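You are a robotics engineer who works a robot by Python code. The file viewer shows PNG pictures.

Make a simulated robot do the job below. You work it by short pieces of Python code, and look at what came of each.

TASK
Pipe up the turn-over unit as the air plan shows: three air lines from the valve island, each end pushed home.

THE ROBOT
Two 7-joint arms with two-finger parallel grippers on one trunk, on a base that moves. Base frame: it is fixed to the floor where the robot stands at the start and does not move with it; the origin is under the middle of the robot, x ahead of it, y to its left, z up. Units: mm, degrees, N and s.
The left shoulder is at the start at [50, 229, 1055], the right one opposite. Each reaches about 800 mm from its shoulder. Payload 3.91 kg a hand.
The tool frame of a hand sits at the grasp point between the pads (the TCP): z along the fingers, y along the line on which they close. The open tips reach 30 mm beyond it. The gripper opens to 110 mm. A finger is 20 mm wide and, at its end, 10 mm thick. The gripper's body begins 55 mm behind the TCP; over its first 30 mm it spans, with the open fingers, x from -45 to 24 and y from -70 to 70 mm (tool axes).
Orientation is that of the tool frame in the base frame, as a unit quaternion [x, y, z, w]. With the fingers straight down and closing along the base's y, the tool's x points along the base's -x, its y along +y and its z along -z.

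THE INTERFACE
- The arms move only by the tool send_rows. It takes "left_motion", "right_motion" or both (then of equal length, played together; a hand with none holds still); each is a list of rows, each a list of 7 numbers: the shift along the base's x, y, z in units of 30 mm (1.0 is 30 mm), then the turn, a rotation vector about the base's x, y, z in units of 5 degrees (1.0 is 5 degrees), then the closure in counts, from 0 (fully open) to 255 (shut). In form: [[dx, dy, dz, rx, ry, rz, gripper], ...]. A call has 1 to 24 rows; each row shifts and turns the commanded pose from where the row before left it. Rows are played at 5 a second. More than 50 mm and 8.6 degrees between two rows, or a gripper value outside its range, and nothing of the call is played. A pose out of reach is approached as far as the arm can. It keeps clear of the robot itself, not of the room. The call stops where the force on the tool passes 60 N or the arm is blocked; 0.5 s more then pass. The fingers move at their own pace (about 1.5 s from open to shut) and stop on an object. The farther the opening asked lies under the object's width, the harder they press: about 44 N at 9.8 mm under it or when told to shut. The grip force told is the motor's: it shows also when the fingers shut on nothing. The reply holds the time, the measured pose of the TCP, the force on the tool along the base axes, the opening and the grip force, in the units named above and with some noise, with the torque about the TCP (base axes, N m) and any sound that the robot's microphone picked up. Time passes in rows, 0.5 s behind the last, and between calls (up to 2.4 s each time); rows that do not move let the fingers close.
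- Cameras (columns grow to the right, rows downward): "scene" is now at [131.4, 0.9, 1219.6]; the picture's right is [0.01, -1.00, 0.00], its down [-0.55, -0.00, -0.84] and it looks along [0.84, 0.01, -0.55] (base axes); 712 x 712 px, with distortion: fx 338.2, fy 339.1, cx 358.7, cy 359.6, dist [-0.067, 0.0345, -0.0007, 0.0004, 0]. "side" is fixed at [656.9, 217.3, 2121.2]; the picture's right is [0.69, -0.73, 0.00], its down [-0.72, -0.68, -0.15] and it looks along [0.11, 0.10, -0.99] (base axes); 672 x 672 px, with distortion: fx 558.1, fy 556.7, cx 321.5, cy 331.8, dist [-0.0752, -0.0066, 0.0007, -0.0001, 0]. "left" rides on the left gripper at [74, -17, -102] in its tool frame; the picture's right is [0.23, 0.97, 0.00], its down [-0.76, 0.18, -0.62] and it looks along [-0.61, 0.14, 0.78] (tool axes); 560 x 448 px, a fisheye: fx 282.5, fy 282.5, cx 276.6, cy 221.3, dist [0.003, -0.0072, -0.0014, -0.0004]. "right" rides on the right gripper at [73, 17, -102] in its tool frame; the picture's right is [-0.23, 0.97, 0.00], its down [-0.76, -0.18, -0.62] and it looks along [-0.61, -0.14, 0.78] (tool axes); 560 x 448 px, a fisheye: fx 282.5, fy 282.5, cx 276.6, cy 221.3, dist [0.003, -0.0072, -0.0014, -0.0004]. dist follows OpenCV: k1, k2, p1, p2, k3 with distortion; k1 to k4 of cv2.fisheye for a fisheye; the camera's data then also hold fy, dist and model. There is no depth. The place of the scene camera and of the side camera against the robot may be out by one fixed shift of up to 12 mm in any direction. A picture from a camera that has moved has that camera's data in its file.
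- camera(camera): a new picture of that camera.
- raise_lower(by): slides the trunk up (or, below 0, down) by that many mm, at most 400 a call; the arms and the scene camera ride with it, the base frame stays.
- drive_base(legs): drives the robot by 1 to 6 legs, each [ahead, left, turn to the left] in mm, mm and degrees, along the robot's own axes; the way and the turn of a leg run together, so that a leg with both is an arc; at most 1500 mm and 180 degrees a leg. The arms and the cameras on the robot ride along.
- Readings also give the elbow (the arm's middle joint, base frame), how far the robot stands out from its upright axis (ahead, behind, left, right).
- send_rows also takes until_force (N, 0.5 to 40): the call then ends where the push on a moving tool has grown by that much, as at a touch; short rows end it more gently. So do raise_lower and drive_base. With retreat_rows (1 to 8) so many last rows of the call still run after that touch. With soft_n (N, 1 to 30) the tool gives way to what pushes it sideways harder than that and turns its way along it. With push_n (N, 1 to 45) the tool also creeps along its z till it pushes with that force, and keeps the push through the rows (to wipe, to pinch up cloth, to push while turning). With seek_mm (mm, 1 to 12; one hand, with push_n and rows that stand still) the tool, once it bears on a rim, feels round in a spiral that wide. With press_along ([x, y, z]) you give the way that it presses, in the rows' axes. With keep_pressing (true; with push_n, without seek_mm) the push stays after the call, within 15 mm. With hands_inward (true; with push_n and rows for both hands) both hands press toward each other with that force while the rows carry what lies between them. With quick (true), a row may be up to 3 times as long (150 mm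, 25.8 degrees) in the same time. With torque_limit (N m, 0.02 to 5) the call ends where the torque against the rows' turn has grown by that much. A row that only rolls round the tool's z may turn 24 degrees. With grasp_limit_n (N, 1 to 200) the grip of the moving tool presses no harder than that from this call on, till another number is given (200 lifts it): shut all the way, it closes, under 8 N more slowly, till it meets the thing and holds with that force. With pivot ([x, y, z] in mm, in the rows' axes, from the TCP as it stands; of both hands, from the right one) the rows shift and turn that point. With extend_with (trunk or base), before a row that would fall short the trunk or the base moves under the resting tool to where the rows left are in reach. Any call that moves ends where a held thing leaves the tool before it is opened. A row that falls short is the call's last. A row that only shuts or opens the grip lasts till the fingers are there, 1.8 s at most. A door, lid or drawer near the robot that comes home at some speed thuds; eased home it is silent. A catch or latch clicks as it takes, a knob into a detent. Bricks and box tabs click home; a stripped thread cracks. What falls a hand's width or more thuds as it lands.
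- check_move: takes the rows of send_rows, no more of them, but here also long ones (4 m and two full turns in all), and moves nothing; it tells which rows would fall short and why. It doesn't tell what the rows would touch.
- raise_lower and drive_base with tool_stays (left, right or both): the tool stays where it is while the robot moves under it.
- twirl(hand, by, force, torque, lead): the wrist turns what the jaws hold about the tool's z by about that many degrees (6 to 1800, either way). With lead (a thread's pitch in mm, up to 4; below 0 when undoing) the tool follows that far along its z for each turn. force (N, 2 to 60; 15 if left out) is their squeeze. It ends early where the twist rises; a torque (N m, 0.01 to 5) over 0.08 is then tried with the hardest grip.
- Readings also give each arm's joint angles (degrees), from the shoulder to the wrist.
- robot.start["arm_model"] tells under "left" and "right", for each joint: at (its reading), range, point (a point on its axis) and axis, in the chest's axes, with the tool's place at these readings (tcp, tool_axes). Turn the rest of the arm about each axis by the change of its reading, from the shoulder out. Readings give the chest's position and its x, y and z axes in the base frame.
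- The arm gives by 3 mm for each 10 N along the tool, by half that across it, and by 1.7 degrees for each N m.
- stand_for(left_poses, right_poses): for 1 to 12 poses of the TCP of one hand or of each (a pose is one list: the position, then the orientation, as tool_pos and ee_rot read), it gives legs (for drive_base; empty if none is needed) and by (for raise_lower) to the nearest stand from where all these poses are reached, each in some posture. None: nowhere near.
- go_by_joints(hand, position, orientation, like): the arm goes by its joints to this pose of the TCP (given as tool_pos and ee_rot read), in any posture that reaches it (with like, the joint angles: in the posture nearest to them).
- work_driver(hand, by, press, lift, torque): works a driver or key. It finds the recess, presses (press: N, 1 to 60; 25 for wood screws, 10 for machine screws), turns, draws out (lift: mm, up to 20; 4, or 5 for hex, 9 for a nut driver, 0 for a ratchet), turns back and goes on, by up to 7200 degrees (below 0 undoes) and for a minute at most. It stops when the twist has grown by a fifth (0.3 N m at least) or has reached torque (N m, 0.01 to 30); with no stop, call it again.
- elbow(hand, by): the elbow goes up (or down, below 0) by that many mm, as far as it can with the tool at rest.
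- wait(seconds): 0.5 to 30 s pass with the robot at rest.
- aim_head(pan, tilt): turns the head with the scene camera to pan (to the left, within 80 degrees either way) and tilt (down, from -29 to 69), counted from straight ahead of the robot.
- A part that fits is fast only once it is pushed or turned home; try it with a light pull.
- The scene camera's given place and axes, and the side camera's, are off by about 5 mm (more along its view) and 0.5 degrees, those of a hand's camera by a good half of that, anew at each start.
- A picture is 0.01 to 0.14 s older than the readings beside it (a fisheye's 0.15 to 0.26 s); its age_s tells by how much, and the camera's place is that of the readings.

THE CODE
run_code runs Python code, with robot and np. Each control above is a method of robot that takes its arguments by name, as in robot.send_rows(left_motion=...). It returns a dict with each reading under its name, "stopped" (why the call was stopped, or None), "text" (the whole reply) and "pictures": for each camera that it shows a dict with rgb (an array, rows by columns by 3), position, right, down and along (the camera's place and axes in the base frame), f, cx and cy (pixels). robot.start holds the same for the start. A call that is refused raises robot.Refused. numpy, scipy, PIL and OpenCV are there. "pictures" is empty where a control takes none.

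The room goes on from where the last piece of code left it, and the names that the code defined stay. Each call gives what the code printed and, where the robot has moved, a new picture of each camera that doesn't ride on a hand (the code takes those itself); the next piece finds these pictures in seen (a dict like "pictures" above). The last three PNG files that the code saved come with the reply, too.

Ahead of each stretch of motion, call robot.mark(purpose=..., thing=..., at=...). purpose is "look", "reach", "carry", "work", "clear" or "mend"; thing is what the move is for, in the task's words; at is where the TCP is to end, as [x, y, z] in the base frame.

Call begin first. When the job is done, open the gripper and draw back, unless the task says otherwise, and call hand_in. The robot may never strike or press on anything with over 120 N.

Request:
begin()

```text
The code runs in /workdir/runs/start0.
t: 0.0
left_tool_pos: [314.4, 475.1, 982.7]
left_ee_rot: [0.0, 1.0, -0.001, 0.0]
left_force: [0.5, -0.7, 0.2]
left_wrist_torque: [0.01, -0.01, -0.04]
left_grip_width: 110.3
left_grasp_force: 0.0
left_joint angles: [48.7, 99.7, -31.2, 110.8, 102.7, -104.2, 16.1]
left_elbow: [31.1, 535.9, 1095.4]
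right_tool_pos: [396.2, -126.0, 1019.8]
right_ee_rot: [0.001, 1.0, 0.0, 0.0]
right_force: [0.3, 0.1, -0.2]
right_wrist_torque: [0.01, -0.03, 0.04]
right_grip_width: 109.8
right_grasp_force: 0.0
right_joint angles: [94.3, 33.9, -65.8, 107.4, -77.8, 114.1, -103.1]
right_elbow: [316.5, -388.7, 1087.3]
trunk travel left (down, up): [-275.0, 228.0]
robot x, y, heading: [0.3, 1.0, -0.0]
stands out: [442.0, 295.0, 596.0, 454.0]
chest position: [-0.0, 0.1, 1054.3]
chest axes: [[1.0, 0.0, 0.0], [0.0, 1.0, 0.0], [0.0, 0.0, 1.0]]
head pan, tilt: [0.5, 33.1]
at 0 s; pictures: scene, side
```

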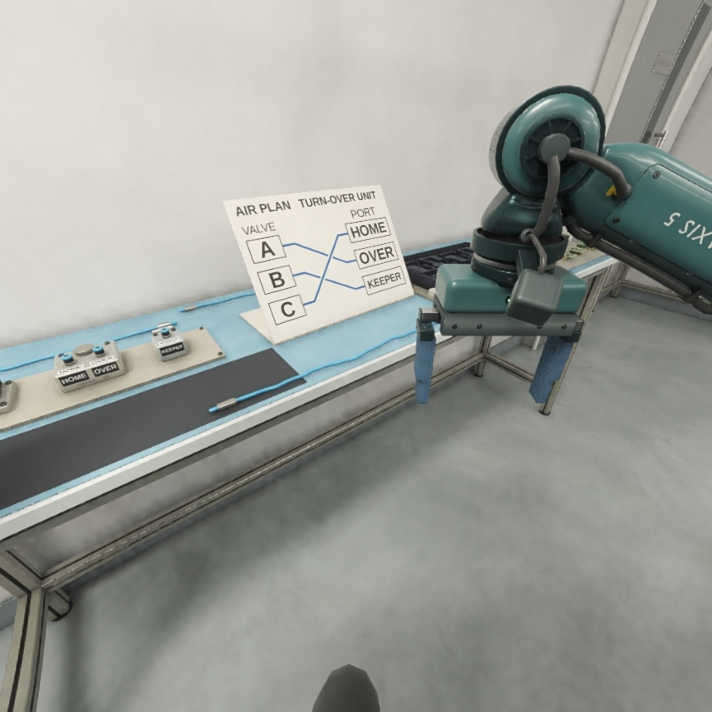

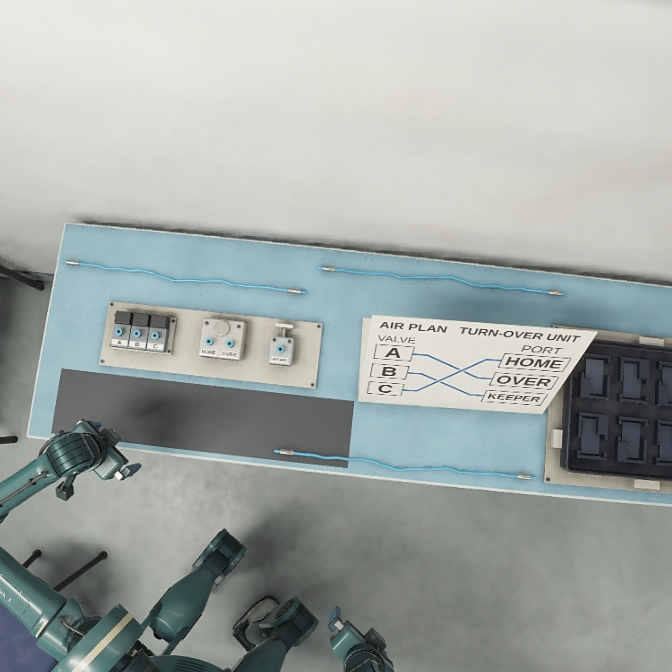

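```python
import cv2, json
from PIL import Image
S=robot.start
print(S.keys())
for k,v in S['pictures'].items():
    print(k,{a:(b if a!='rgb' else b.shape) for a,b in v.items()})
print(S['arm_model'])
def crop(pic,x0,y0,x1,y1,s,name):
    im=pic['rgb'] if isinstance(pic,dict) else pic
    c=im[y0:y1,x0:x1]
    c=cv2.resize(c,None,fx=s,fy=s,interpolation=cv2.INTER_CUBIC)
    Image.fromarray(c).save(name)
crop(S['pictures']['side'],40,220,360,480,4,'a.png')
crop(S['pictures']['scene'],0,170,440,450,3,'b.png')
crop(S['pictures']['side'],260,240,620,500,3,'c.png')
```

```text
dict_keys(['stopped', 'text', 't', 'left_tool_pos', 'left_ee_rot', 'left_force', 'left_wrist_torque', 'left_grip_width', 'left_grasp_force', 'left_joint angles', 'left_elbow', 'right_tool_pos', 'right_ee_rot', 'right_force', 'right_wrist_torque', 'right_grip_width', 'right_grasp_force', 'right_joint angles', 'right_elbow', 'trunk travel left (down, up)', 'robot x, y, heading', 'stands out', 'chest position', 'chest axes', 'head pan, tilt', 'pictures', 'arm_model'])
scene {'position': array([1.3140e+02, 9.0000e-01, 1.2196e+03]), 'right': array([ 0.0088, -1.    ,  0.    ]), 'down': array([-0.5458, -0.0048, -0.8379]), 'along': array([ 0.8378,  0.0074, -0.5459]), 'f': 338.2, 'cx': 358.7, 'cy': 359.6, 'fy': 339.1, 'dist': array([-0.067 ,  0.0345, -0.0007,  0.0004,  0.    ]), 'model': 'radial', 'age_s': 0.027, 'rgb': (712, 712, 3)}
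right {'position': array([ 323.9, -108.9, 1122. ]), 'right': array([0.2287, 0.9735, 0.0016]), 'down': array([ 0.7614, -0.1799,  0.6228]), 'along': array([ 0.6066, -0.1412, -0.7824]), 'f': 282.5, 'cx': 276.6, 'cy': 221.3, 'fy': 282.5, 'dist': array([ 0.003 , -0.0072, -0.0014, -0.0004]), 'model': 'fisheye', 'age_s': 0.247, 'rgb': (448, 560, 3)}
left {'position': array([ 239.3,  456.4, 1086.6]), 'right': array([-0.2284,  0.9736, -0.0018]), 'down': array([0.7617, 0.1799, 0.6224]), 'along': array([ 0.6063,  0.1408, -0.7827]), 'f': 282.5, 'cx': 276.6, 'cy': 221.3, 'fy': 282.5, 'dist': array([ 0.003 , -0.0072, -0.0014, -0.0004]), 'model': 'fisheye', 'age_s': 0.251, 'rgb': (448, 560, 3)}
side {'position': array([ 656.9,  217.3, 2121.2]), 'right': array([ 0.6867, -0.7269,  0.    ]), 'down': array([-0.7187, -0.6789, -0.1503]), 'along': array([ 0.1093,  0.1032, -0.9886]), 'f': 558.1, 'cx': 321.5, 'cy': 331.8, 'fy': 556.7, 'dist': array([-0.0752, -0.0066,  0.0007, -0.0001,  0.    ]), 'model': 'radial', 'age_s': 0.038, 'rgb': (672, 672, 3)}
{'left': {'at': [48.74, 99.67, -31.25, 110.78, 102.68, -104.24, 16.12], 'range': [[-66.0, 170.0], [-23.0, 147.0], [-147.0, 147.0], [2.0, 144.0], [-164.0, 164.0], [-115.0, 115.0], [-172.0, 172.0]], 'point': [[50.0, 164.6, 0.0], [50.0, 229.0, 0.0], [38.3, 320.7, 10.3], [29.8, 536.3, 40.5], [123.6, 529.6, 68.3], [313.6, 474.9, 118.6], [313.6, 474.9, 63.6]], 'axis': [[0.0, -1.0, 0.0], [0.6594, 0.0, 0.7518], [0.1263, -0.9858, -0.1108], [0.2915, 0.1436, -0.9457], [-0.9313, 0.2682, -0.2464], [-0.2769, -0.9609, 0.0008], [-0.0001, 0.0009, 1.0]], 'slides': [False, False, False, False, False, False, False], 'tcp': [313.6, 474.8, -71.4], 'tool_axes': [[-1.0, -0.0007, -0.0001], [-0.0007, 1.0, -0.0009], [0.0001, -0.0009, -1.0]]}, 'right': {'at': [94.31, 33.93,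 -65.82, 107.41, -77.78, 114.06, -103.13], 'range': [[-66.0, 170.0], [-23.0, 147.0], [-147.0, 147.0], [2.0, 144.0], [-164.0, 164.0], [-115.0, 115.0], [-172.0, 172.0]], 'point': [[50.0, -164.6, 0.0], [50.0, -229.0, 0.0], [126.9, -280.9, 5.8], [316.0, -386.9, 28.3], [354.6, -307.7, 71.3], [397.0, -126.3, 154.4], [396.9, -126.3, 99.4]], 'axis': [[0.0, -1.0, 0.0], [0.0752, 0.0, -0.9972], [0.8273, -0.5582, 0.0624], [-0.2966, -0.3399, 0.8925], [0.2076, 0.8892, 0.4076], [-0.9738, 0.2274, 0.0], [0.0, 0.0, -1.0]], 'slides': [False, False, False, False, False, False, False], 'tcp': [396.9, -126.3, -35.6], 'tool_axes': [[-1.0, 0.0002, 0.0], [0.0002, 1.0, 0.0], [0.0, 0.0, -1.0]]}}
at 0 s; pictures: a.png, b.png, c.png
```

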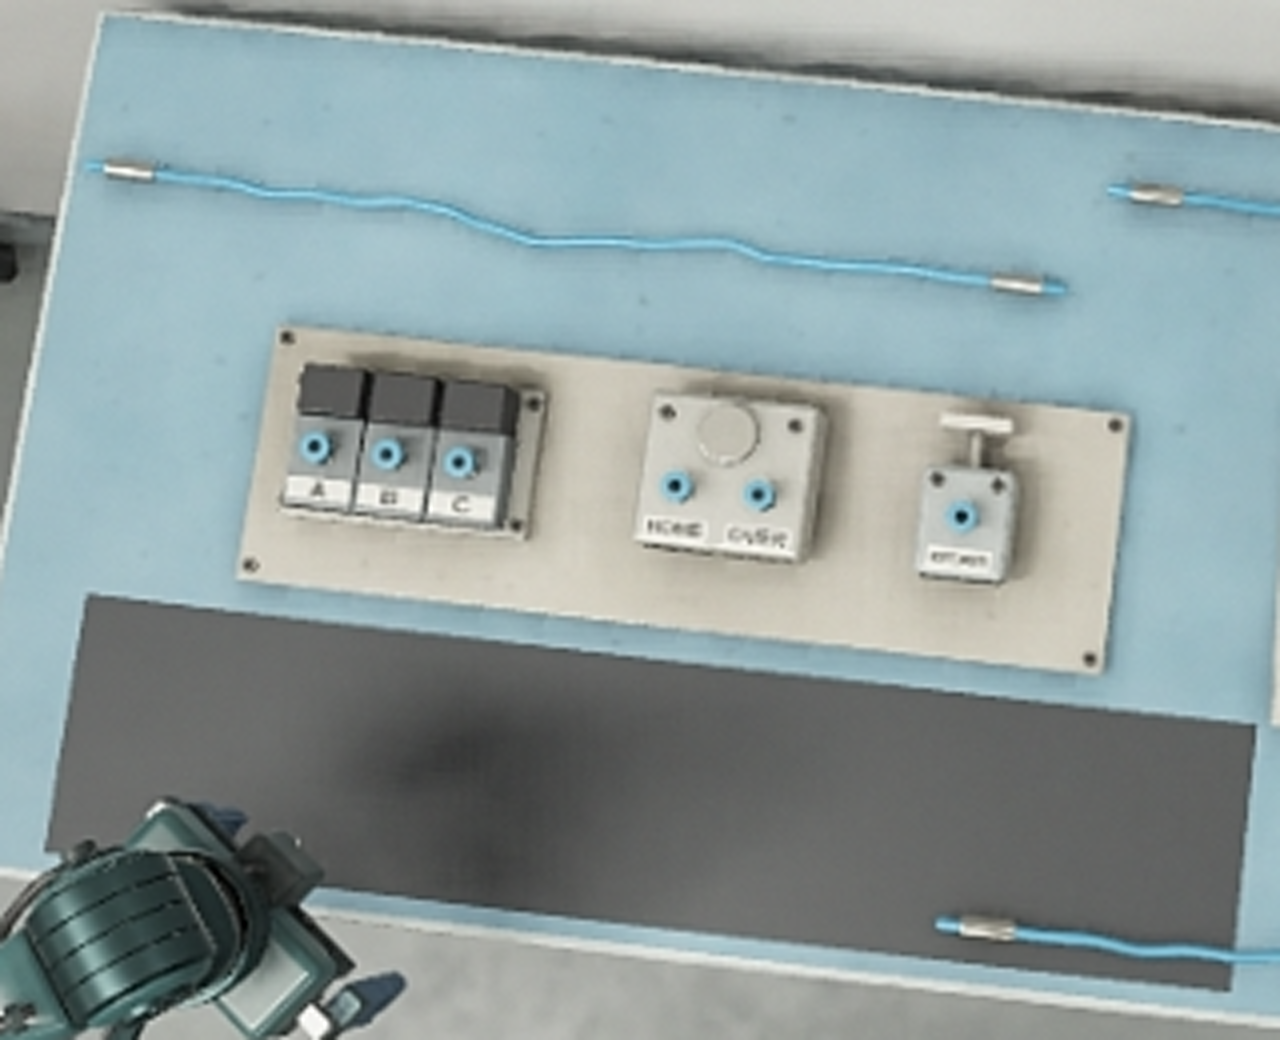

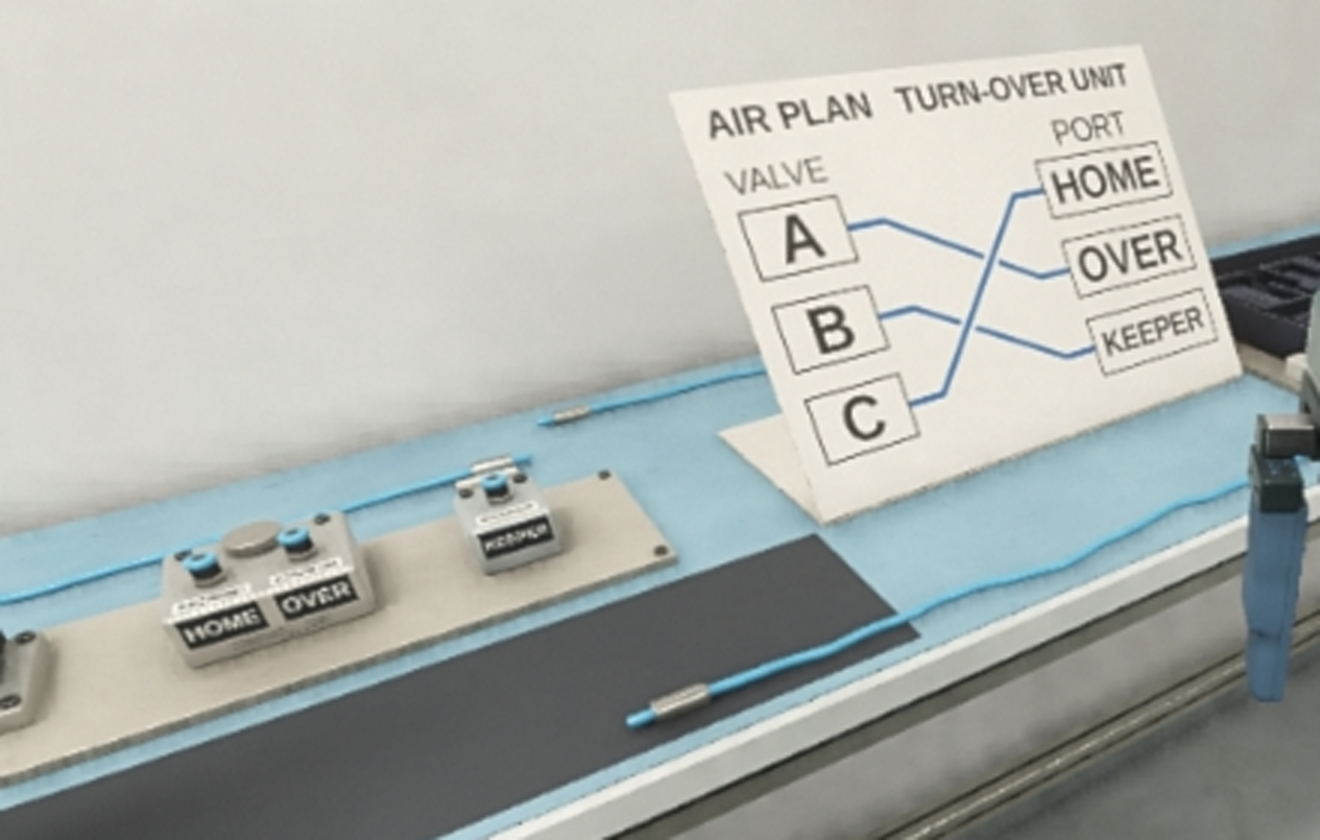

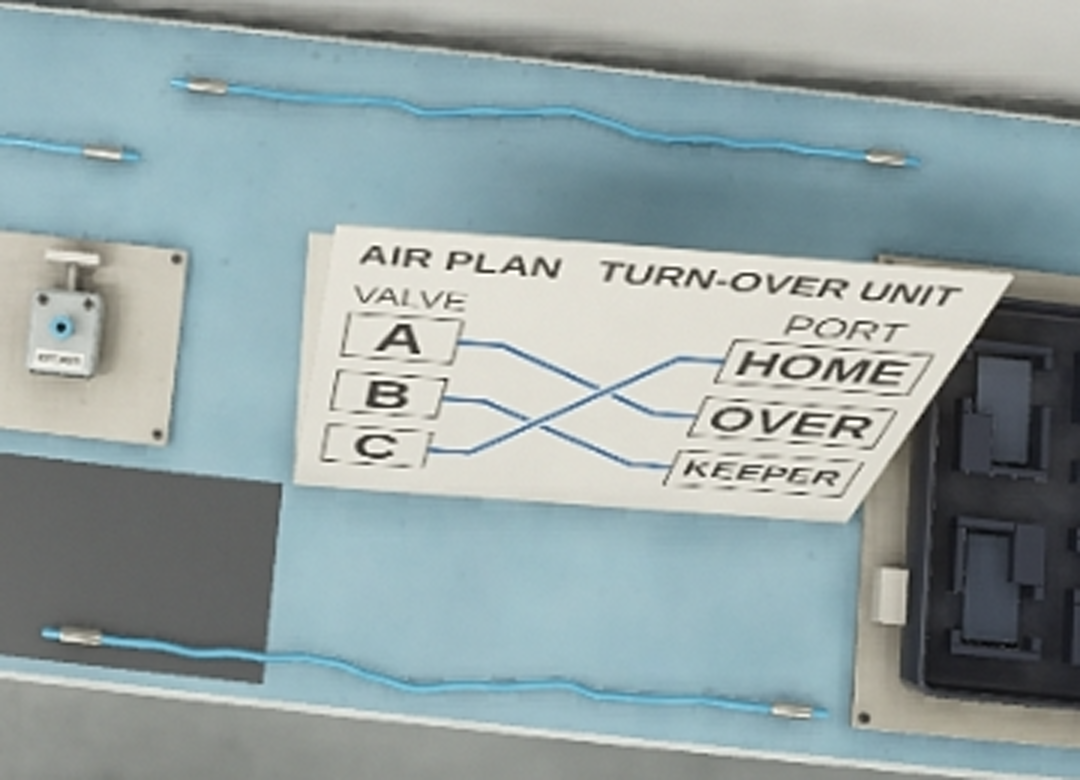

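```python
from scipy.spatial.transform import Rotation as Rot
from scipy.optimize import least_squares
np.set_printoptions(precision=1,suppress=True,linewidth=160)
def Kmat(p): return np.array([[p['f'],0,p['cx']],[0,p.get('fy',p['f']),p['cy']],[0,0,1.]])
def Rcam(p):
    R=np.stack([p['right'],p['down'],p['along']],1).astype(float)
    u,s,vt=np.linalg.svd(R); return u@vt
def ray(p,uv):
    uv=np.array(uv,float).reshape(-1,1,2)
    if p['model']=='fisheye': n=cv2.fisheye.undistortPoints(uv,Kmat(p),np.array(p['dist'],float).reshape(4,1))
    else: n=cv2.undistortPointsIter(uv,Kmat(p),np.array(p['dist'],float),None,None,(3,100,1e-9))
    n=n.reshape(-1,2); d=np.c_[n,np.ones(len(n))]@Rcam(p).T
    d/=np.linalg.norm(d,axis=1,keepdims=True)
    return d[0] if len(d)==1 else d
def proj(p,X):
    X=np.array(X,float).reshape(-1,3); c=(X-p['position'])@Rcam(p)
    if p['model']=='fisheye':
        r=np.hypot(c[:,0],c[:,1]); th=np.arctan2(r,c[:,2]); k=p['dist']
        td=th*(1+k[0]*th**2+k[1]*th**4+k[2]*th**6+k[3]*th**8)
        uv=np.c_[p['f']*td*c[:,0]/np.maximum(r,1e-9)+p['cx'],p['fy']*td*c[:,1]/np.maximum(r,1e-9)+p['cy']]
    else:
        uv,_=cv2.projectPoints(c.reshape(-1,1,3),np.zeros(3),np.zeros(3),Kmat(p),np.array(p['dist'],float)); uv=uv.reshape(-1,2)
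    return uv[0] if len(uv)==1 else uv
def onz(p,uv,z):
    d=ray(p,uv); o=np.array(p['position'],float)
    if d.ndim==1: return o+d*(z-o[2])/d[2]
    return o+d*((z-o[2])/d[:,2])[:,None]
def tri(obs):
    A=np.zeros((3,3));b=np.zeros(3)
    for p,uv in obs:
        d=ray(p,uv);M=np.eye(3)-np.outer(d,d);A+=M;b+=M@p['position']
    X=np.linalg.solve(A,b)
    res=[np.linalg.norm(np.cross(X-p['position'],ray(p,uv))) for p,uv in obs]
    return X,np.array(res)
sc=S['pictures']['scene'];sd=S['pictures']['side']
def A_(x,y): return (40+(x+.5)/4-.5,220+(y+.5)/4-.5)
def B_(x,y): return (0+(x+.5)/3-.5,170+(y+.5)/3-.5)
def C_(x,y): return (260+(x+.5)/3-.5,240+(y+.5)/3-.5)
pairs={'HOME':(A_(676,485),B_(202,561)),'OVER':(A_(759,493),B_(294,536)),'KEEPER':(A_(961,515),B_(495,483)),
'screwFR':(A_(1090,659),B_(660,550)),'screwBR':(A_(1115,425),B_(604,474)),'matBR':(A_(1256,726),B_(815,534)),'matFR':(A_(1231,991),B_(920,636)),
'L3tip':(A_(937,923),B_(627,723)),'L3sleeve':(A_(987,928),B_(680,701)),'L2tip':(A_(1108,190),B_(537,421)),'L2sl':(A_(1157,195),B_(571,414)),'L1tip':(A_(1067,289),B_(533,458)),
'planTL':(C_(336,226),B_(670,93)),'planTR':(C_(1013,273),B_(1141,45)),'planBL':(C_(295,483),B_(824,523)),'planBR':(C_(847,521),B_(1242,374))}
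for k,(a,b) in pairs.items():
    print(k,*tri([(sd,a),(sc,b)]))
for h in('left','right'): Image.fromarray(S['pictures'][h]['rgb']).resize((1120,896)).save(h+'.png')
```

```text
HOME [605.4 510.  913.8] [1. 1.]
OVER [633.5 473.9 913.9] [1.2 1.2]
KEEPER [701.3 384.5 913.3] [0.4 0.4]
screwFR [693.9 282.  867.2] [0.6 0.6]
screwBR [800.2 363.3 867.9] [0.6 0.6]
matBR [731.2 188.2 857.4] [0.1 0.1]
matFR [614.3  98.4 857.6] [0.3 0.3]
L3tip [529.5 242.7 862.2] [0.4 0.4]
L3sleeve [546.9 220.3 862.8] [0.1 0.1]
L2tip [898.  461.5 866.5] [0.7 0.7]
L2sl [915.4 439.5 864.9] [1.2 1.2]
L1tip [839.8 439.1 861.3] [0.7 0.7]
planTL [ 852.1  276.7 1124.2] [0.3 0.3]
planTR [1117.4  -46.4 1125.6] [0. 0.]
planBL [738.3 182.3 862.2] [0.6 0.6]
planBR [1001.9 -141.5  865.7] [0.2 0.2]
at 0 s; pictures: left.png, right.png
```

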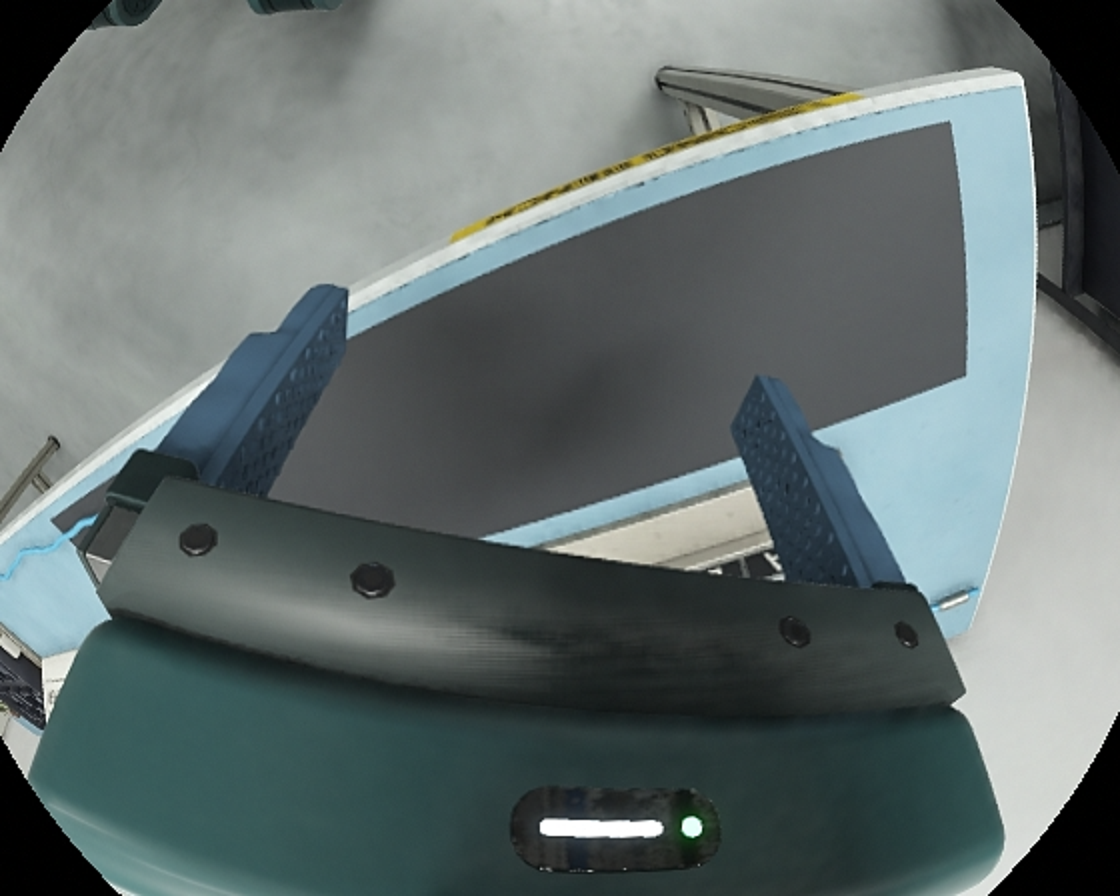

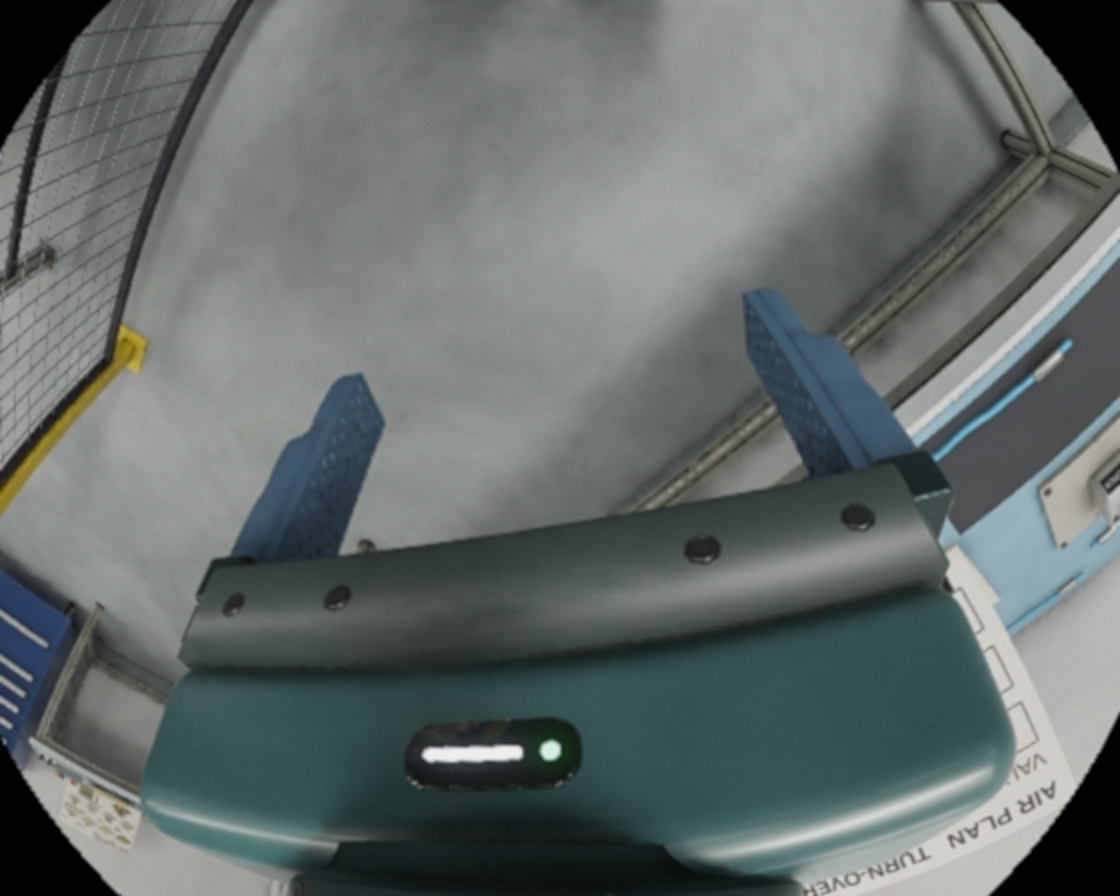

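```python
ang=np.radians(37.4)
V=np.array([np.cos(ang),np.sin(ang),0]);U=np.array([np.sin(ang),-np.cos(ang),0]);Z=np.array([0,0,1.])
def W(u,v,z): return U*u+V*v+Z*z
def Bf(X): X=np.array(X,float); return np.stack([X@U,X@V,X@Z],-1)
def rect(p,u0,u1,v0,v1,z,s,name=None,grid=100):
    us=np.arange(u0,u1,1/s);vs=np.arange(v1,v0,-1/s)
    uu,vv=np.meshgrid(us,vs)
    X=uu.reshape(-1,1)*U+vv.reshape(-1,1)*V+Z*z
    uv=proj(p,X).astype(np.float32).reshape(len(vs),len(us),2)
    im=cv2.remap(p['rgb'],uv[...,0],uv[...,1],cv2.INTER_CUBIC)
    if grid:
        for u in range(int(np.ceil(u0/grid)*grid),int(u1),grid):
            x=int(round((u-u0)*s));cv2.line(im,(x,0),(x,12),(255,0,0),1);cv2.putText(im,str(u),(x+2,24),0,0.4,(255,0,0),1)
            for v in range(int(np.ceil(v0/grid)*grid),int(v1),grid):
                cv2.drawMarker(im,(x,int(round((v1-v)*s))),(255,0,0),0,5,1)
        for v in range(int(np.ceil(v0/grid)*grid),int(v1),grid):
            y=int(round((v1-v)*s));cv2.line(im,(0,y),(12,y),(255,0,0),1);cv2.putText(im,str(v),(14,y+4),0,0.4,(255,0,0),1)
    if name: Image.fromarray(im).save(name)
    return im
rect(sd,-600,1000,-150,1200,862,0.85,'a.png')
for k,(a,b) in pairs.items(): print(k,Bf(tri([(sd,a),(sc,b)])[0]))
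for k,q in {'A':A_(314,445),'B':A_(386,453),'C':A_(458,461)}.items(): print(k,Bf(onz(sd,q,913.5)))
for k,q in {'L1a':A_(85,166),'L1asl0':A_(105,168),'L1asl1':A_(155,174),'L1bsl1':A_(992,282),'L1bsl0':A_(1043,287),'L1b':A_(1067,289),'L2a':C_(170,83),'L2b':C_(920,162),'L3a':C_(41,633),'L3b':C_(828,714)}.items(): print(k,Bf(onz(sd,q,862)))
for h in('left','right'): print(h,Bf(S[h+'_tool_pos']))
```

```text
HOME [-37.4 790.7 913.8]
OVER [  8.3 791.1 913.9]
KEEPER [120.5 790.7 913.3]
screwFR [197.5 722.5 867.2]
screwBR [197.5 856.3 867.9]
matBR [294.6 695.2 857.4]
matFR [294.9 547.8 857.6]
L3tip [128.8 568.1 862.2]
L3sleeve [157.2 568.3 862.8]
L2tip [178.8 993.7 866.5]
L2sl [206.8 994.2 864.9]
L1tip [161.3 933.8 861.3]
planTL [ 297.8  844.9 1124.2]
planTR [ 715.5  859.5 1125.6]
planBL [303.6 697.2 862.2]
planBR [720.9 709.9 865.7]
A [-240.4  791.9  913.5]
B [-199.3  791.6  913.5]
C [-158.6  791.4  913.5]
L1a [-426.2  949.3  862. ]
L1asl0 [-413.7  949.2  862. ]
L1asl1 [-382.6  948.5  862. ]
L1bsl1 [118.5 933.2 862. ]
L1bsl0 [148.1 933.3 862. ]
L1b [162.  933.6 862. ]
L2a [178.7 994.2 862. ]
L2b [767.7 994.2 862. ]
L3a [128.  567.2 862. ]
L3b [716.  565.9 862. ]
left [-186.5  538.3  982.7]
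right [ 340.7  238.2 1019.8]
at 0 s; pictures: a.png
```

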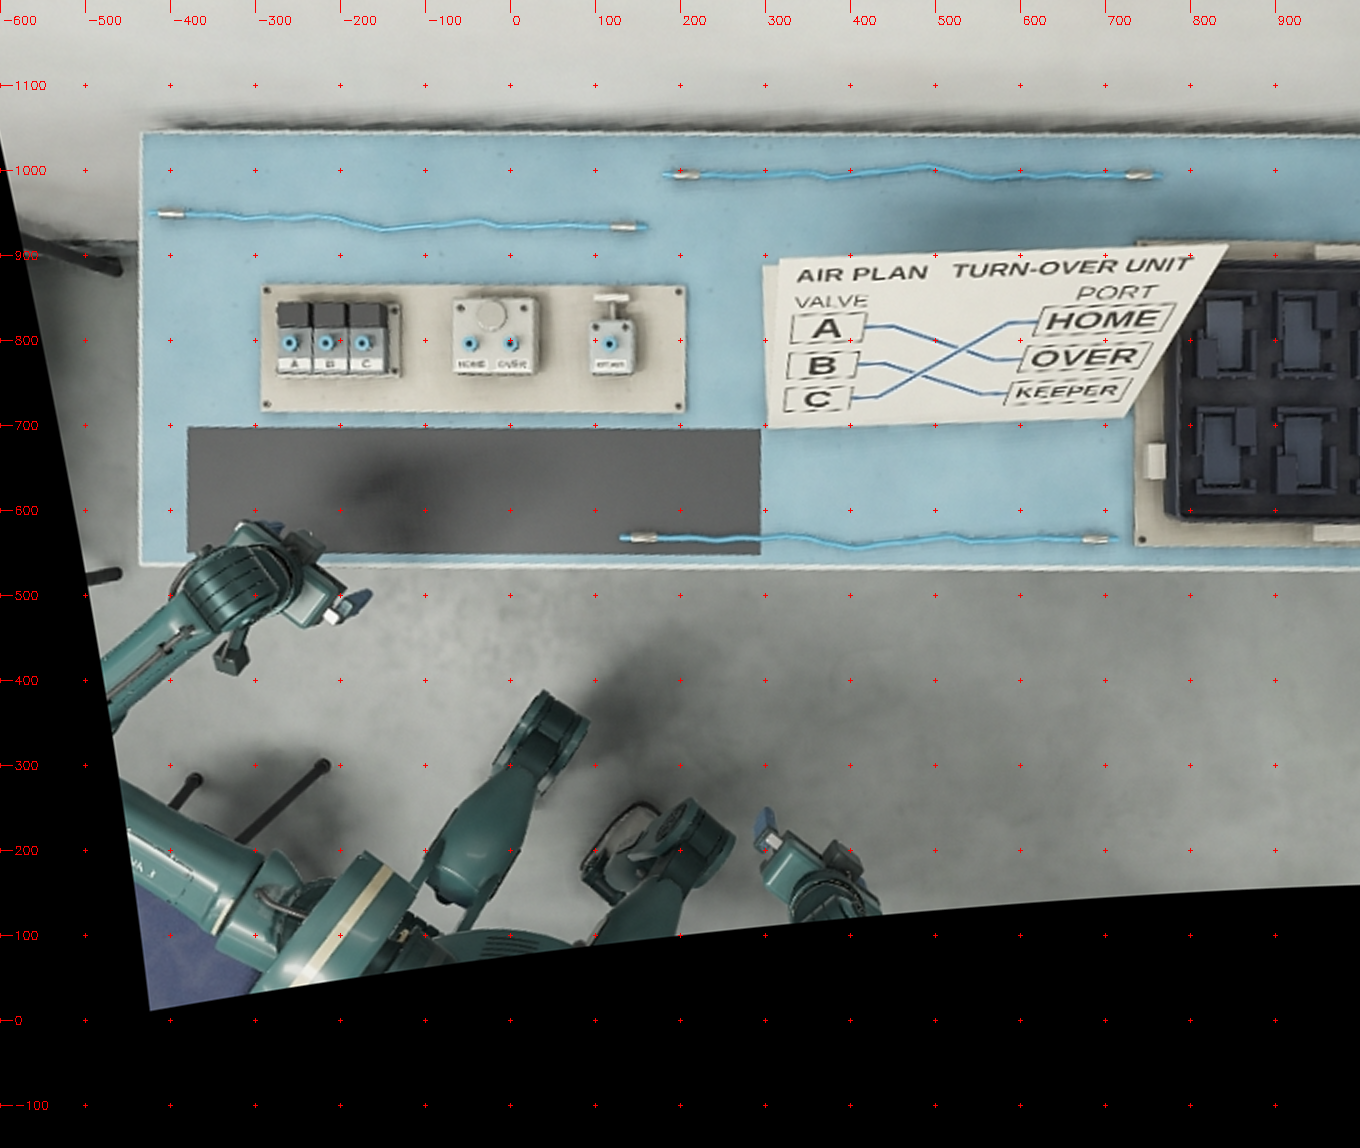

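```python
crop(sd,0,400,420,672,3,'a.png')
crop(sc,0,280,712,712,2,'b.png')
crop(sd,0,200,120,480,4,'c.png')
for q in [(222,553),(290,620),(235,533),(305,600)]:
    print(q,onz(sd,q,150),onz(sd,q,100))
print(Bf(onz(sd,(30,268),0)),Bf(onz(sd,(45,272),0)))
```

```text
(222, 553) [ 84.8 144.2 150. ] [ 70.3 142.4 100. ]
(290, 620) [  84.4 -177.2  150. ] [  69.9 -187.2  100. ]
(235, 533) [163.8 158.8 150. ] [151.3 157.3 100. ]
(305, 600) [ 167.5 -168.3  150. ] [ 155.  -178.1  100. ]
[-995.9 1111.4    0. ] [-930.2 1101.     0. ]
at 0 s; pictures: a.png, b.png, c.png
```

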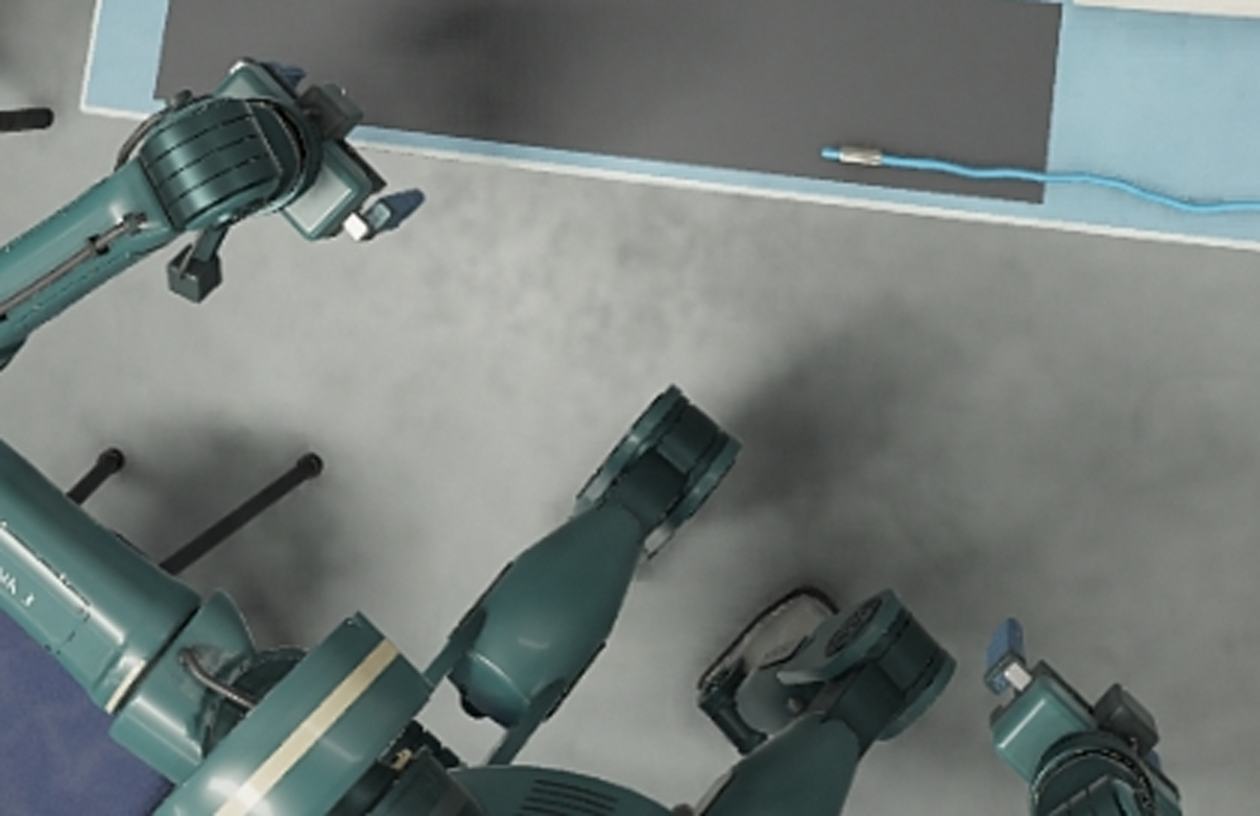

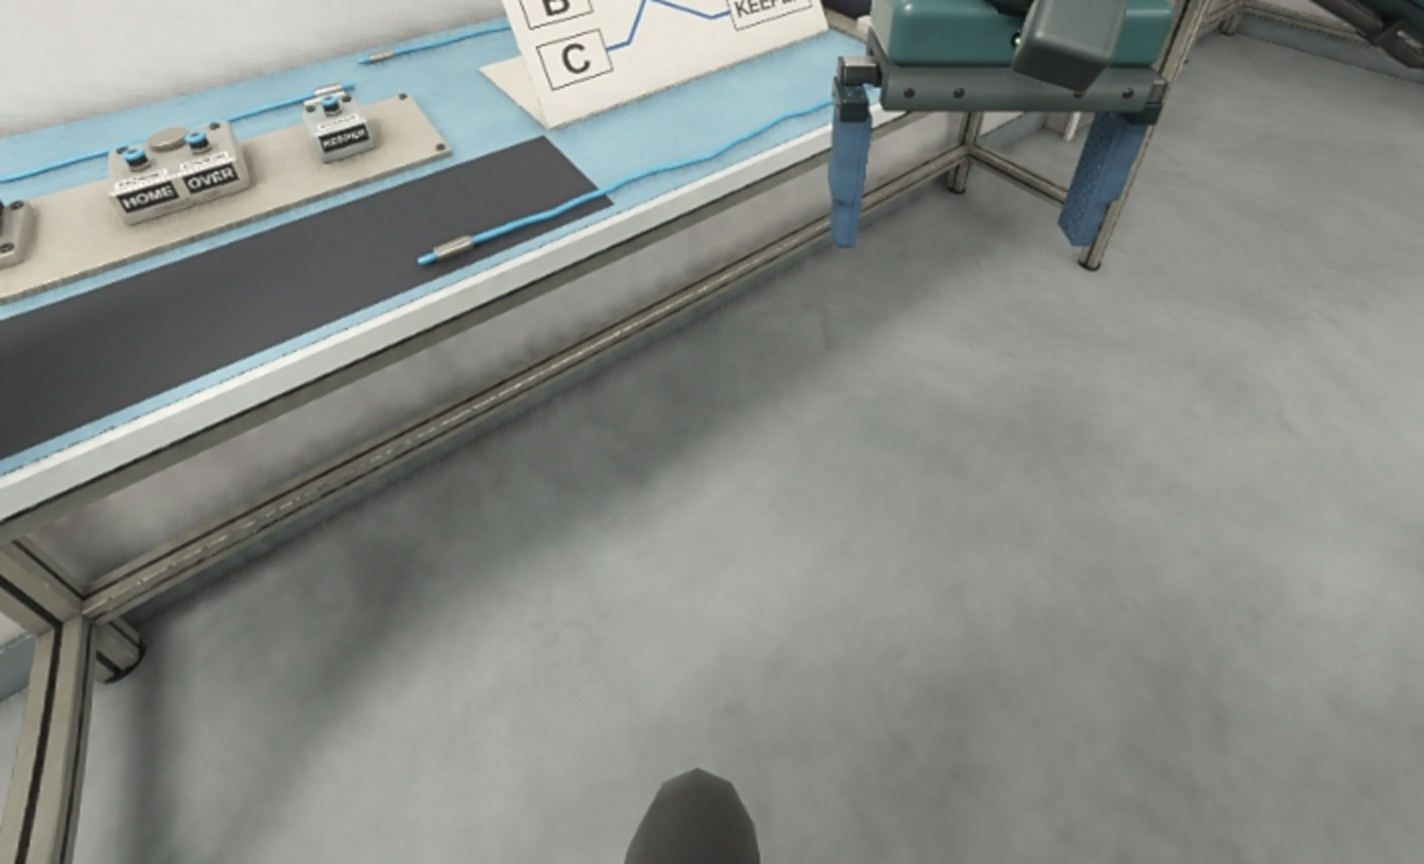

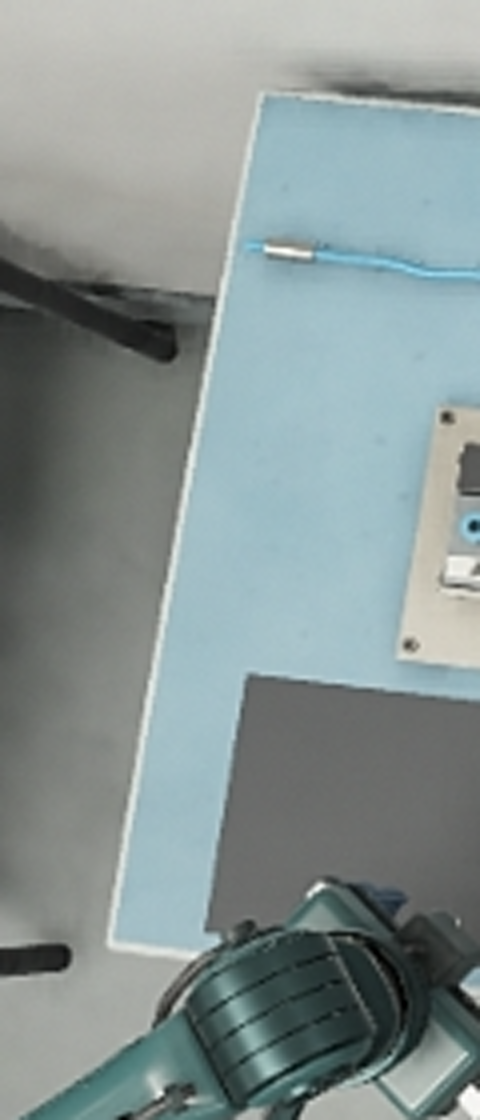

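```python
for q,z in [((37,553),0),((104,555),0),((55,660),500),((0,605),500),((170,655),1300),((170,655),1100),((235,533),450),((310,605),450),((268,597),30)]:
    X=onz(sd,q,z);print(q,X,Bf(X))
print('rear left foot',Bf(onz(sc,(60,612),0)),'nose',ray(sc,(348,665)))
AM=S['arm_model']
def fk(h,q):
    m=AM[h];R=np.eye(3);t=np.zeros(3);pts=[];axs=[]
    for i in range(7):
        p=np.array(m['point'][i]);a=np.array(m['axis'][i]);a=a/np.linalg.norm(a)
        pts.append(R@p+t);axs.append(R@a)
        Ri=Rot.from_rotvec(a*np.radians(q[i]-m['at'][i])).as_matrix()
        t=R@(p-Ri@p)+t;R=R@Ri
    return R@np.array(m['tcp'])+t,R@np.array(m['tool_axes']).T,np.array(pts),np.array(axs)
def Rz(a): return Rot.from_euler('z',a,degrees=True).as_matrix()
def ik(h,P,R,chest,head,q0,w=0.02,qref=None):
    Rc=Rz(head);Pl=Rc.T@(P-chest);Rl=Rc.T@R
    rg=np.array(AM[h]['range']);mid=rg.mean(1);half=(rg[:,1]-rg[:,0])/2
    qref=q0 if qref is None else qref
    def f(q):
        p,r,_,_=fk(h,q)
        return np.r_[p-Pl,300*Rot.from_matrix(r@Rl.T).as_rotvec(),w*(q-qref),3*((q-mid)/half)**8]
    s=least_squares(f,np.clip(q0,rg[:,0]+1,rg[:,1]-1),bounds=(rg[:,0],rg[:,1]))
    p,r,pts,_=fk(h,s.x)
    return s.x,np.linalg.norm(s.fun[:6]),pts@Rc.T+chest
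TH=60.
def Rgrasp(tipdir,th=TH):
    # tip direction = x*sin(th)+z*cos(th); camera on the tip's side
    t=np.array(tipdir,float);t/=np.linalg.norm(t);n=-Z-(-Z@t)*t;n/=np.linalg.norm(n)
    s,c=np.sin(np.radians(th)),np.cos(np.radians(th))
    z=t*c+n*s;x=t*s-n*c
    return np.stack([x,np.cross(z,x),z],1)
def Rins(psi,th=TH):
    # fingers point along V turned by psi toward +U, tip straight down
    hh=V*np.cos(np.radians(psi))+U*np.sin(np.radians(psi));t=-Z
    s,c=np.sin(np.radians(th)),np.cos(np.radians(th))
    z=t*c+hh*s;x=t*s-hh*c
    return np.stack([x,np.cross(z,x),z],1)
def pose(R,sleeve): return sleeve-R[:,2]*24,R
jobs={'L2a':('left',Rgrasp(-U),W(207,994,862)),'L1a':('left',Rgrasp(-U),W(-398,949,862)),'L3a':('left',Rgrasp(-U),W(157,567,862)),
'C':('left',Rins(35),W(-158,791,930)),'B':('left',Rins(35),W(-199,791,930)),'A':('left',Rins(35),W(-240,791,930)),
'L2b':('right',Rgrasp(U),W(200,980,862)),'L1b':('right',Rgrasp(U),W(133,933,862)),'L3b':('right',Rgrasp(U),W(250,600,862)),
'HOME':('right',Rins(-35),W(-37,791,930)),'OVER':('right',Rins(-35),W(8,791,930)),'KEEPER':('right',Rins(-35),W(120,791,930))}
def test(u,v,head,zc,names=None):
    print('stand',u,v,head,zc)
    for k,(h,R,X) in jobs.items():
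        if names and k not in names: continue
        q0=np.array(AM['left']['at']) if h=='left' else np.array(AM['right']['at'])
        q,e,pts=ik(h,*pose(R,X),W(u,v,zc),head,q0)
        print(' ',k,h,round(e,1),q.round(0),'elbow',Bf(pts[3]).round(0),'wrist',Bf(pts[5]).round(0))
test(-50,370,37.4,1150)
test(150,360,10,1150)
```

```text
(37, 553) [-451.   636.9    0. ] [-779.9   28.5    0. ]
(104, 555) [-272.8  449.     0. ] [-522.4   56.     0. ]
(55, 660) [-363.9  288.6  500. ] [-450.3 -113.8  500. ]
(0, 605) [-373.3  511.6  500. ] [-633.1   14.1  500. ]
(170, 655) [ 264.9  141.  1300. ] [  48.9  296.1 1300. ]
(170, 655) [ 169.5  122.4 1100. ] [   5.7  209.  1100. ]
(235, 533) [238.8 167.7 450. ] [ 11.8 291.6 450. ]
(310, 605) [ 241.6 -129.7  450. ] [249.8 113.2 450. ]
(268, 597) [ 53.5 -88.2  30. ] [102.6 -11.1  30. ]
rear left foot [-408.5 1009.4    0. ] nose [ 0.2  0.  -1. ]
stand -50 370 37.4 1150
  L2a left 209.0 [ 81. -23. -90.  37.  65. -90. -32.] elbow [-139.  694. 1106.] wrist [ 111.  858. 1080.]
  L1a left 0.0 [ 81.  33. -93.  64.  61. -96. -57.] elbow [-429.  688. 1105.] wrist [-291.  949. 1047.]
  L3a left 101.3 [  63.  -23.  -92.   85.   74. -115.   21.] elbow [-139.  668. 1025.] wrist [ 151.  597. 1051.]
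  C left 0.1 [ 15.  51. -37. 140.  24. -55.  32.] elbow [-511.  488.  955.] wrist [-264.  639. 1037.]
  B left 0.1 [  6.  58. -26. 140.  32. -47.  27.] elbow [-537.  456.  982.] wrist [-305.  639. 1037.]
  A left 0.1 [ -7.  61. -10. 138.  43. -41.  16.] elbow [-548.  420.  995.] wrist [-346.  639. 1037.]
  L2b right 171.1 [ 109.   12. -147.   95. -104.   63. -172.] elbow [ 235.  714. 1233.] wrist [  73.  823. 1004.]
  L1b right 140.8 [ 112.    4. -147.   97.  -94.   62. -172.] elbow [ 189.  714. 1250.] wrist [  25.  801. 1013.]
  L3b right 14.1 [ 105.   47. -137.  144. -109.   91. -172.] elbow [ 397.  637. 1194.] wrist [ 139.  615. 1040.]
  HOME right 15.1 [  27.   32.  -50.  135. -164.   68. -146.] elbow [331. 553. 914.] wrist [  78.  650. 1045.]
  OVER right 0.3 [  21.   40.  -46.  138. -164.   63. -146.] elbow [368. 523. 926.] wrist [ 114.  639. 1037.]
  KEEPER right 0.1 [  10.   70.  -33.  139. -150.   38. -144.] elbow [ 466.  458. 1037.] wrist [ 226.  639. 1037.]
stand 150 360 10 1150
  L2a left 0.1 [  82.    5. -100.   27.   76. -101.  -41.] elbow [ 105.  786. 1105.] wrist [ 314.  994. 1047.]
  L1a left 0.0 [ 28.  91. -51.  71.  68. -75. -75.] elbow [-299.  666. 1149.] wrist [-291.  949. 1047.]
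  L3a left 0.0 [  83.   10. -107.  125.   98.  -97.   54.] elbow [  80.  797. 1109.] wrist [ 264.  567. 1047.]
  C left 0.2 [  83.  147. -115.  131.  146.  -19.  -81.] elbow [-309.  374. 1171.] wrist [-264.  639. 1037.]
  B left 0.4 [  82.  147. -114.  123.  156.  -27.  -91.] elbow [-308.  374. 1178.] wrist [-305.  640. 1037.]
  A left 0.4 [  83.  147. -113.  115.  158.  -34.  -93.] elbow [-309.  373. 1172.] wrist [-346.  640. 1037.]
  L2b right 250.9 [ 102.  -23. -127.   78. -105.   64. -172.] elbow [ 383.  606. 1196.] wrist [ 177.  740. 1022.]
  L1b right 238.6 [  97.  -23. -116.   80. -105.   76. -172.] elbow [ 382.  609. 1174.] wrist [ 133.  716. 1043.]
  L3b right 10.2 [  95.  -16. -112.  109.  -90.   97. -172.] elbow [ 417.  607. 1166.] wrist [ 142.  591. 1047.]
  HOME right 2.3 [  64.  -23.  -96.   87. -164.   56. -118.] elbow [ 367.  584. 1028.] wrist [  72.  640. 1037.]
  OVER right 0.1 [  76.  -17. -102.   94. -161.   53. -105.] elbow [ 410.  599. 1077.] wrist [ 114.  639. 1037.]
  KEEPER right 0.1 [  64.    5.  -90.  109. -160.   52. -126.] elbow [ 511.  544. 1015.] wrist [ 226.  639. 1037.]
at 0 s; pictures: none, as the robot has not moved
```

```python
def P7(k):
    h,R,X=jobs[k];p,R=pose(R,X);return list(map(float,p))+list(map(float,Rot.from_matrix(R).as_quat()))
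def sf(L=None,R_=None):
    kw={}
    if L: kw['left_poses']=[P7(k) for k in L]
    if R_: kw['right_poses']=[P7(k) for k in R_]
    r=robot.stand_for(**kw)
    print(L,R_,r if r is None else r.get('text',r))
    if r and r.get('legs'): print('   bench',Bf([r['legs'][0][0],r['legs'][0][1],0]))
    return r
r=sf(['L2a']);r=sf(['L2a','C']);r=sf(['L1a','B','C'],['L1b','KEEPER','HOME']);r=sf(['L2a','C'],['L2b','HOME'])
print(proj(sd,[131,0,1220]),proj(sd,[0,0,1054]),proj(sd,[50,229,1054]),proj(sd,[50,164,1054]))
crop(sd,60,560,320,672,5,'a.png')
```

```text
['L2a'] None legs: [[450.0, -75.0, 0.0], [0.0, 0.0, -15.0]]
by: 0.0
   bench [332.9 311.9   0. ]
['L2a', 'C'] None legs: [[375.0, 0.0, 0.0], [0.0, 0.0, -30.0]]
by: 0.0
   bench [227.8 297.9   0. ]
['L1a', 'B', 'C'] ['L1b', 'KEEPER', 'HOME'] legs: [[225.0, 300.0, 0.0], [0.0, 0.0, 30.0]]
by: 100.0
   bench [-101.7  361.     0. ]
['L2a', 'C'] ['L2b', 'HOME'] legs: None
by: None
[189.6 759.9] [161.2 757.3] [ 91.7 649.3] [116.2 674.7]
at 0 s; pictures: scene, side, a.png
```

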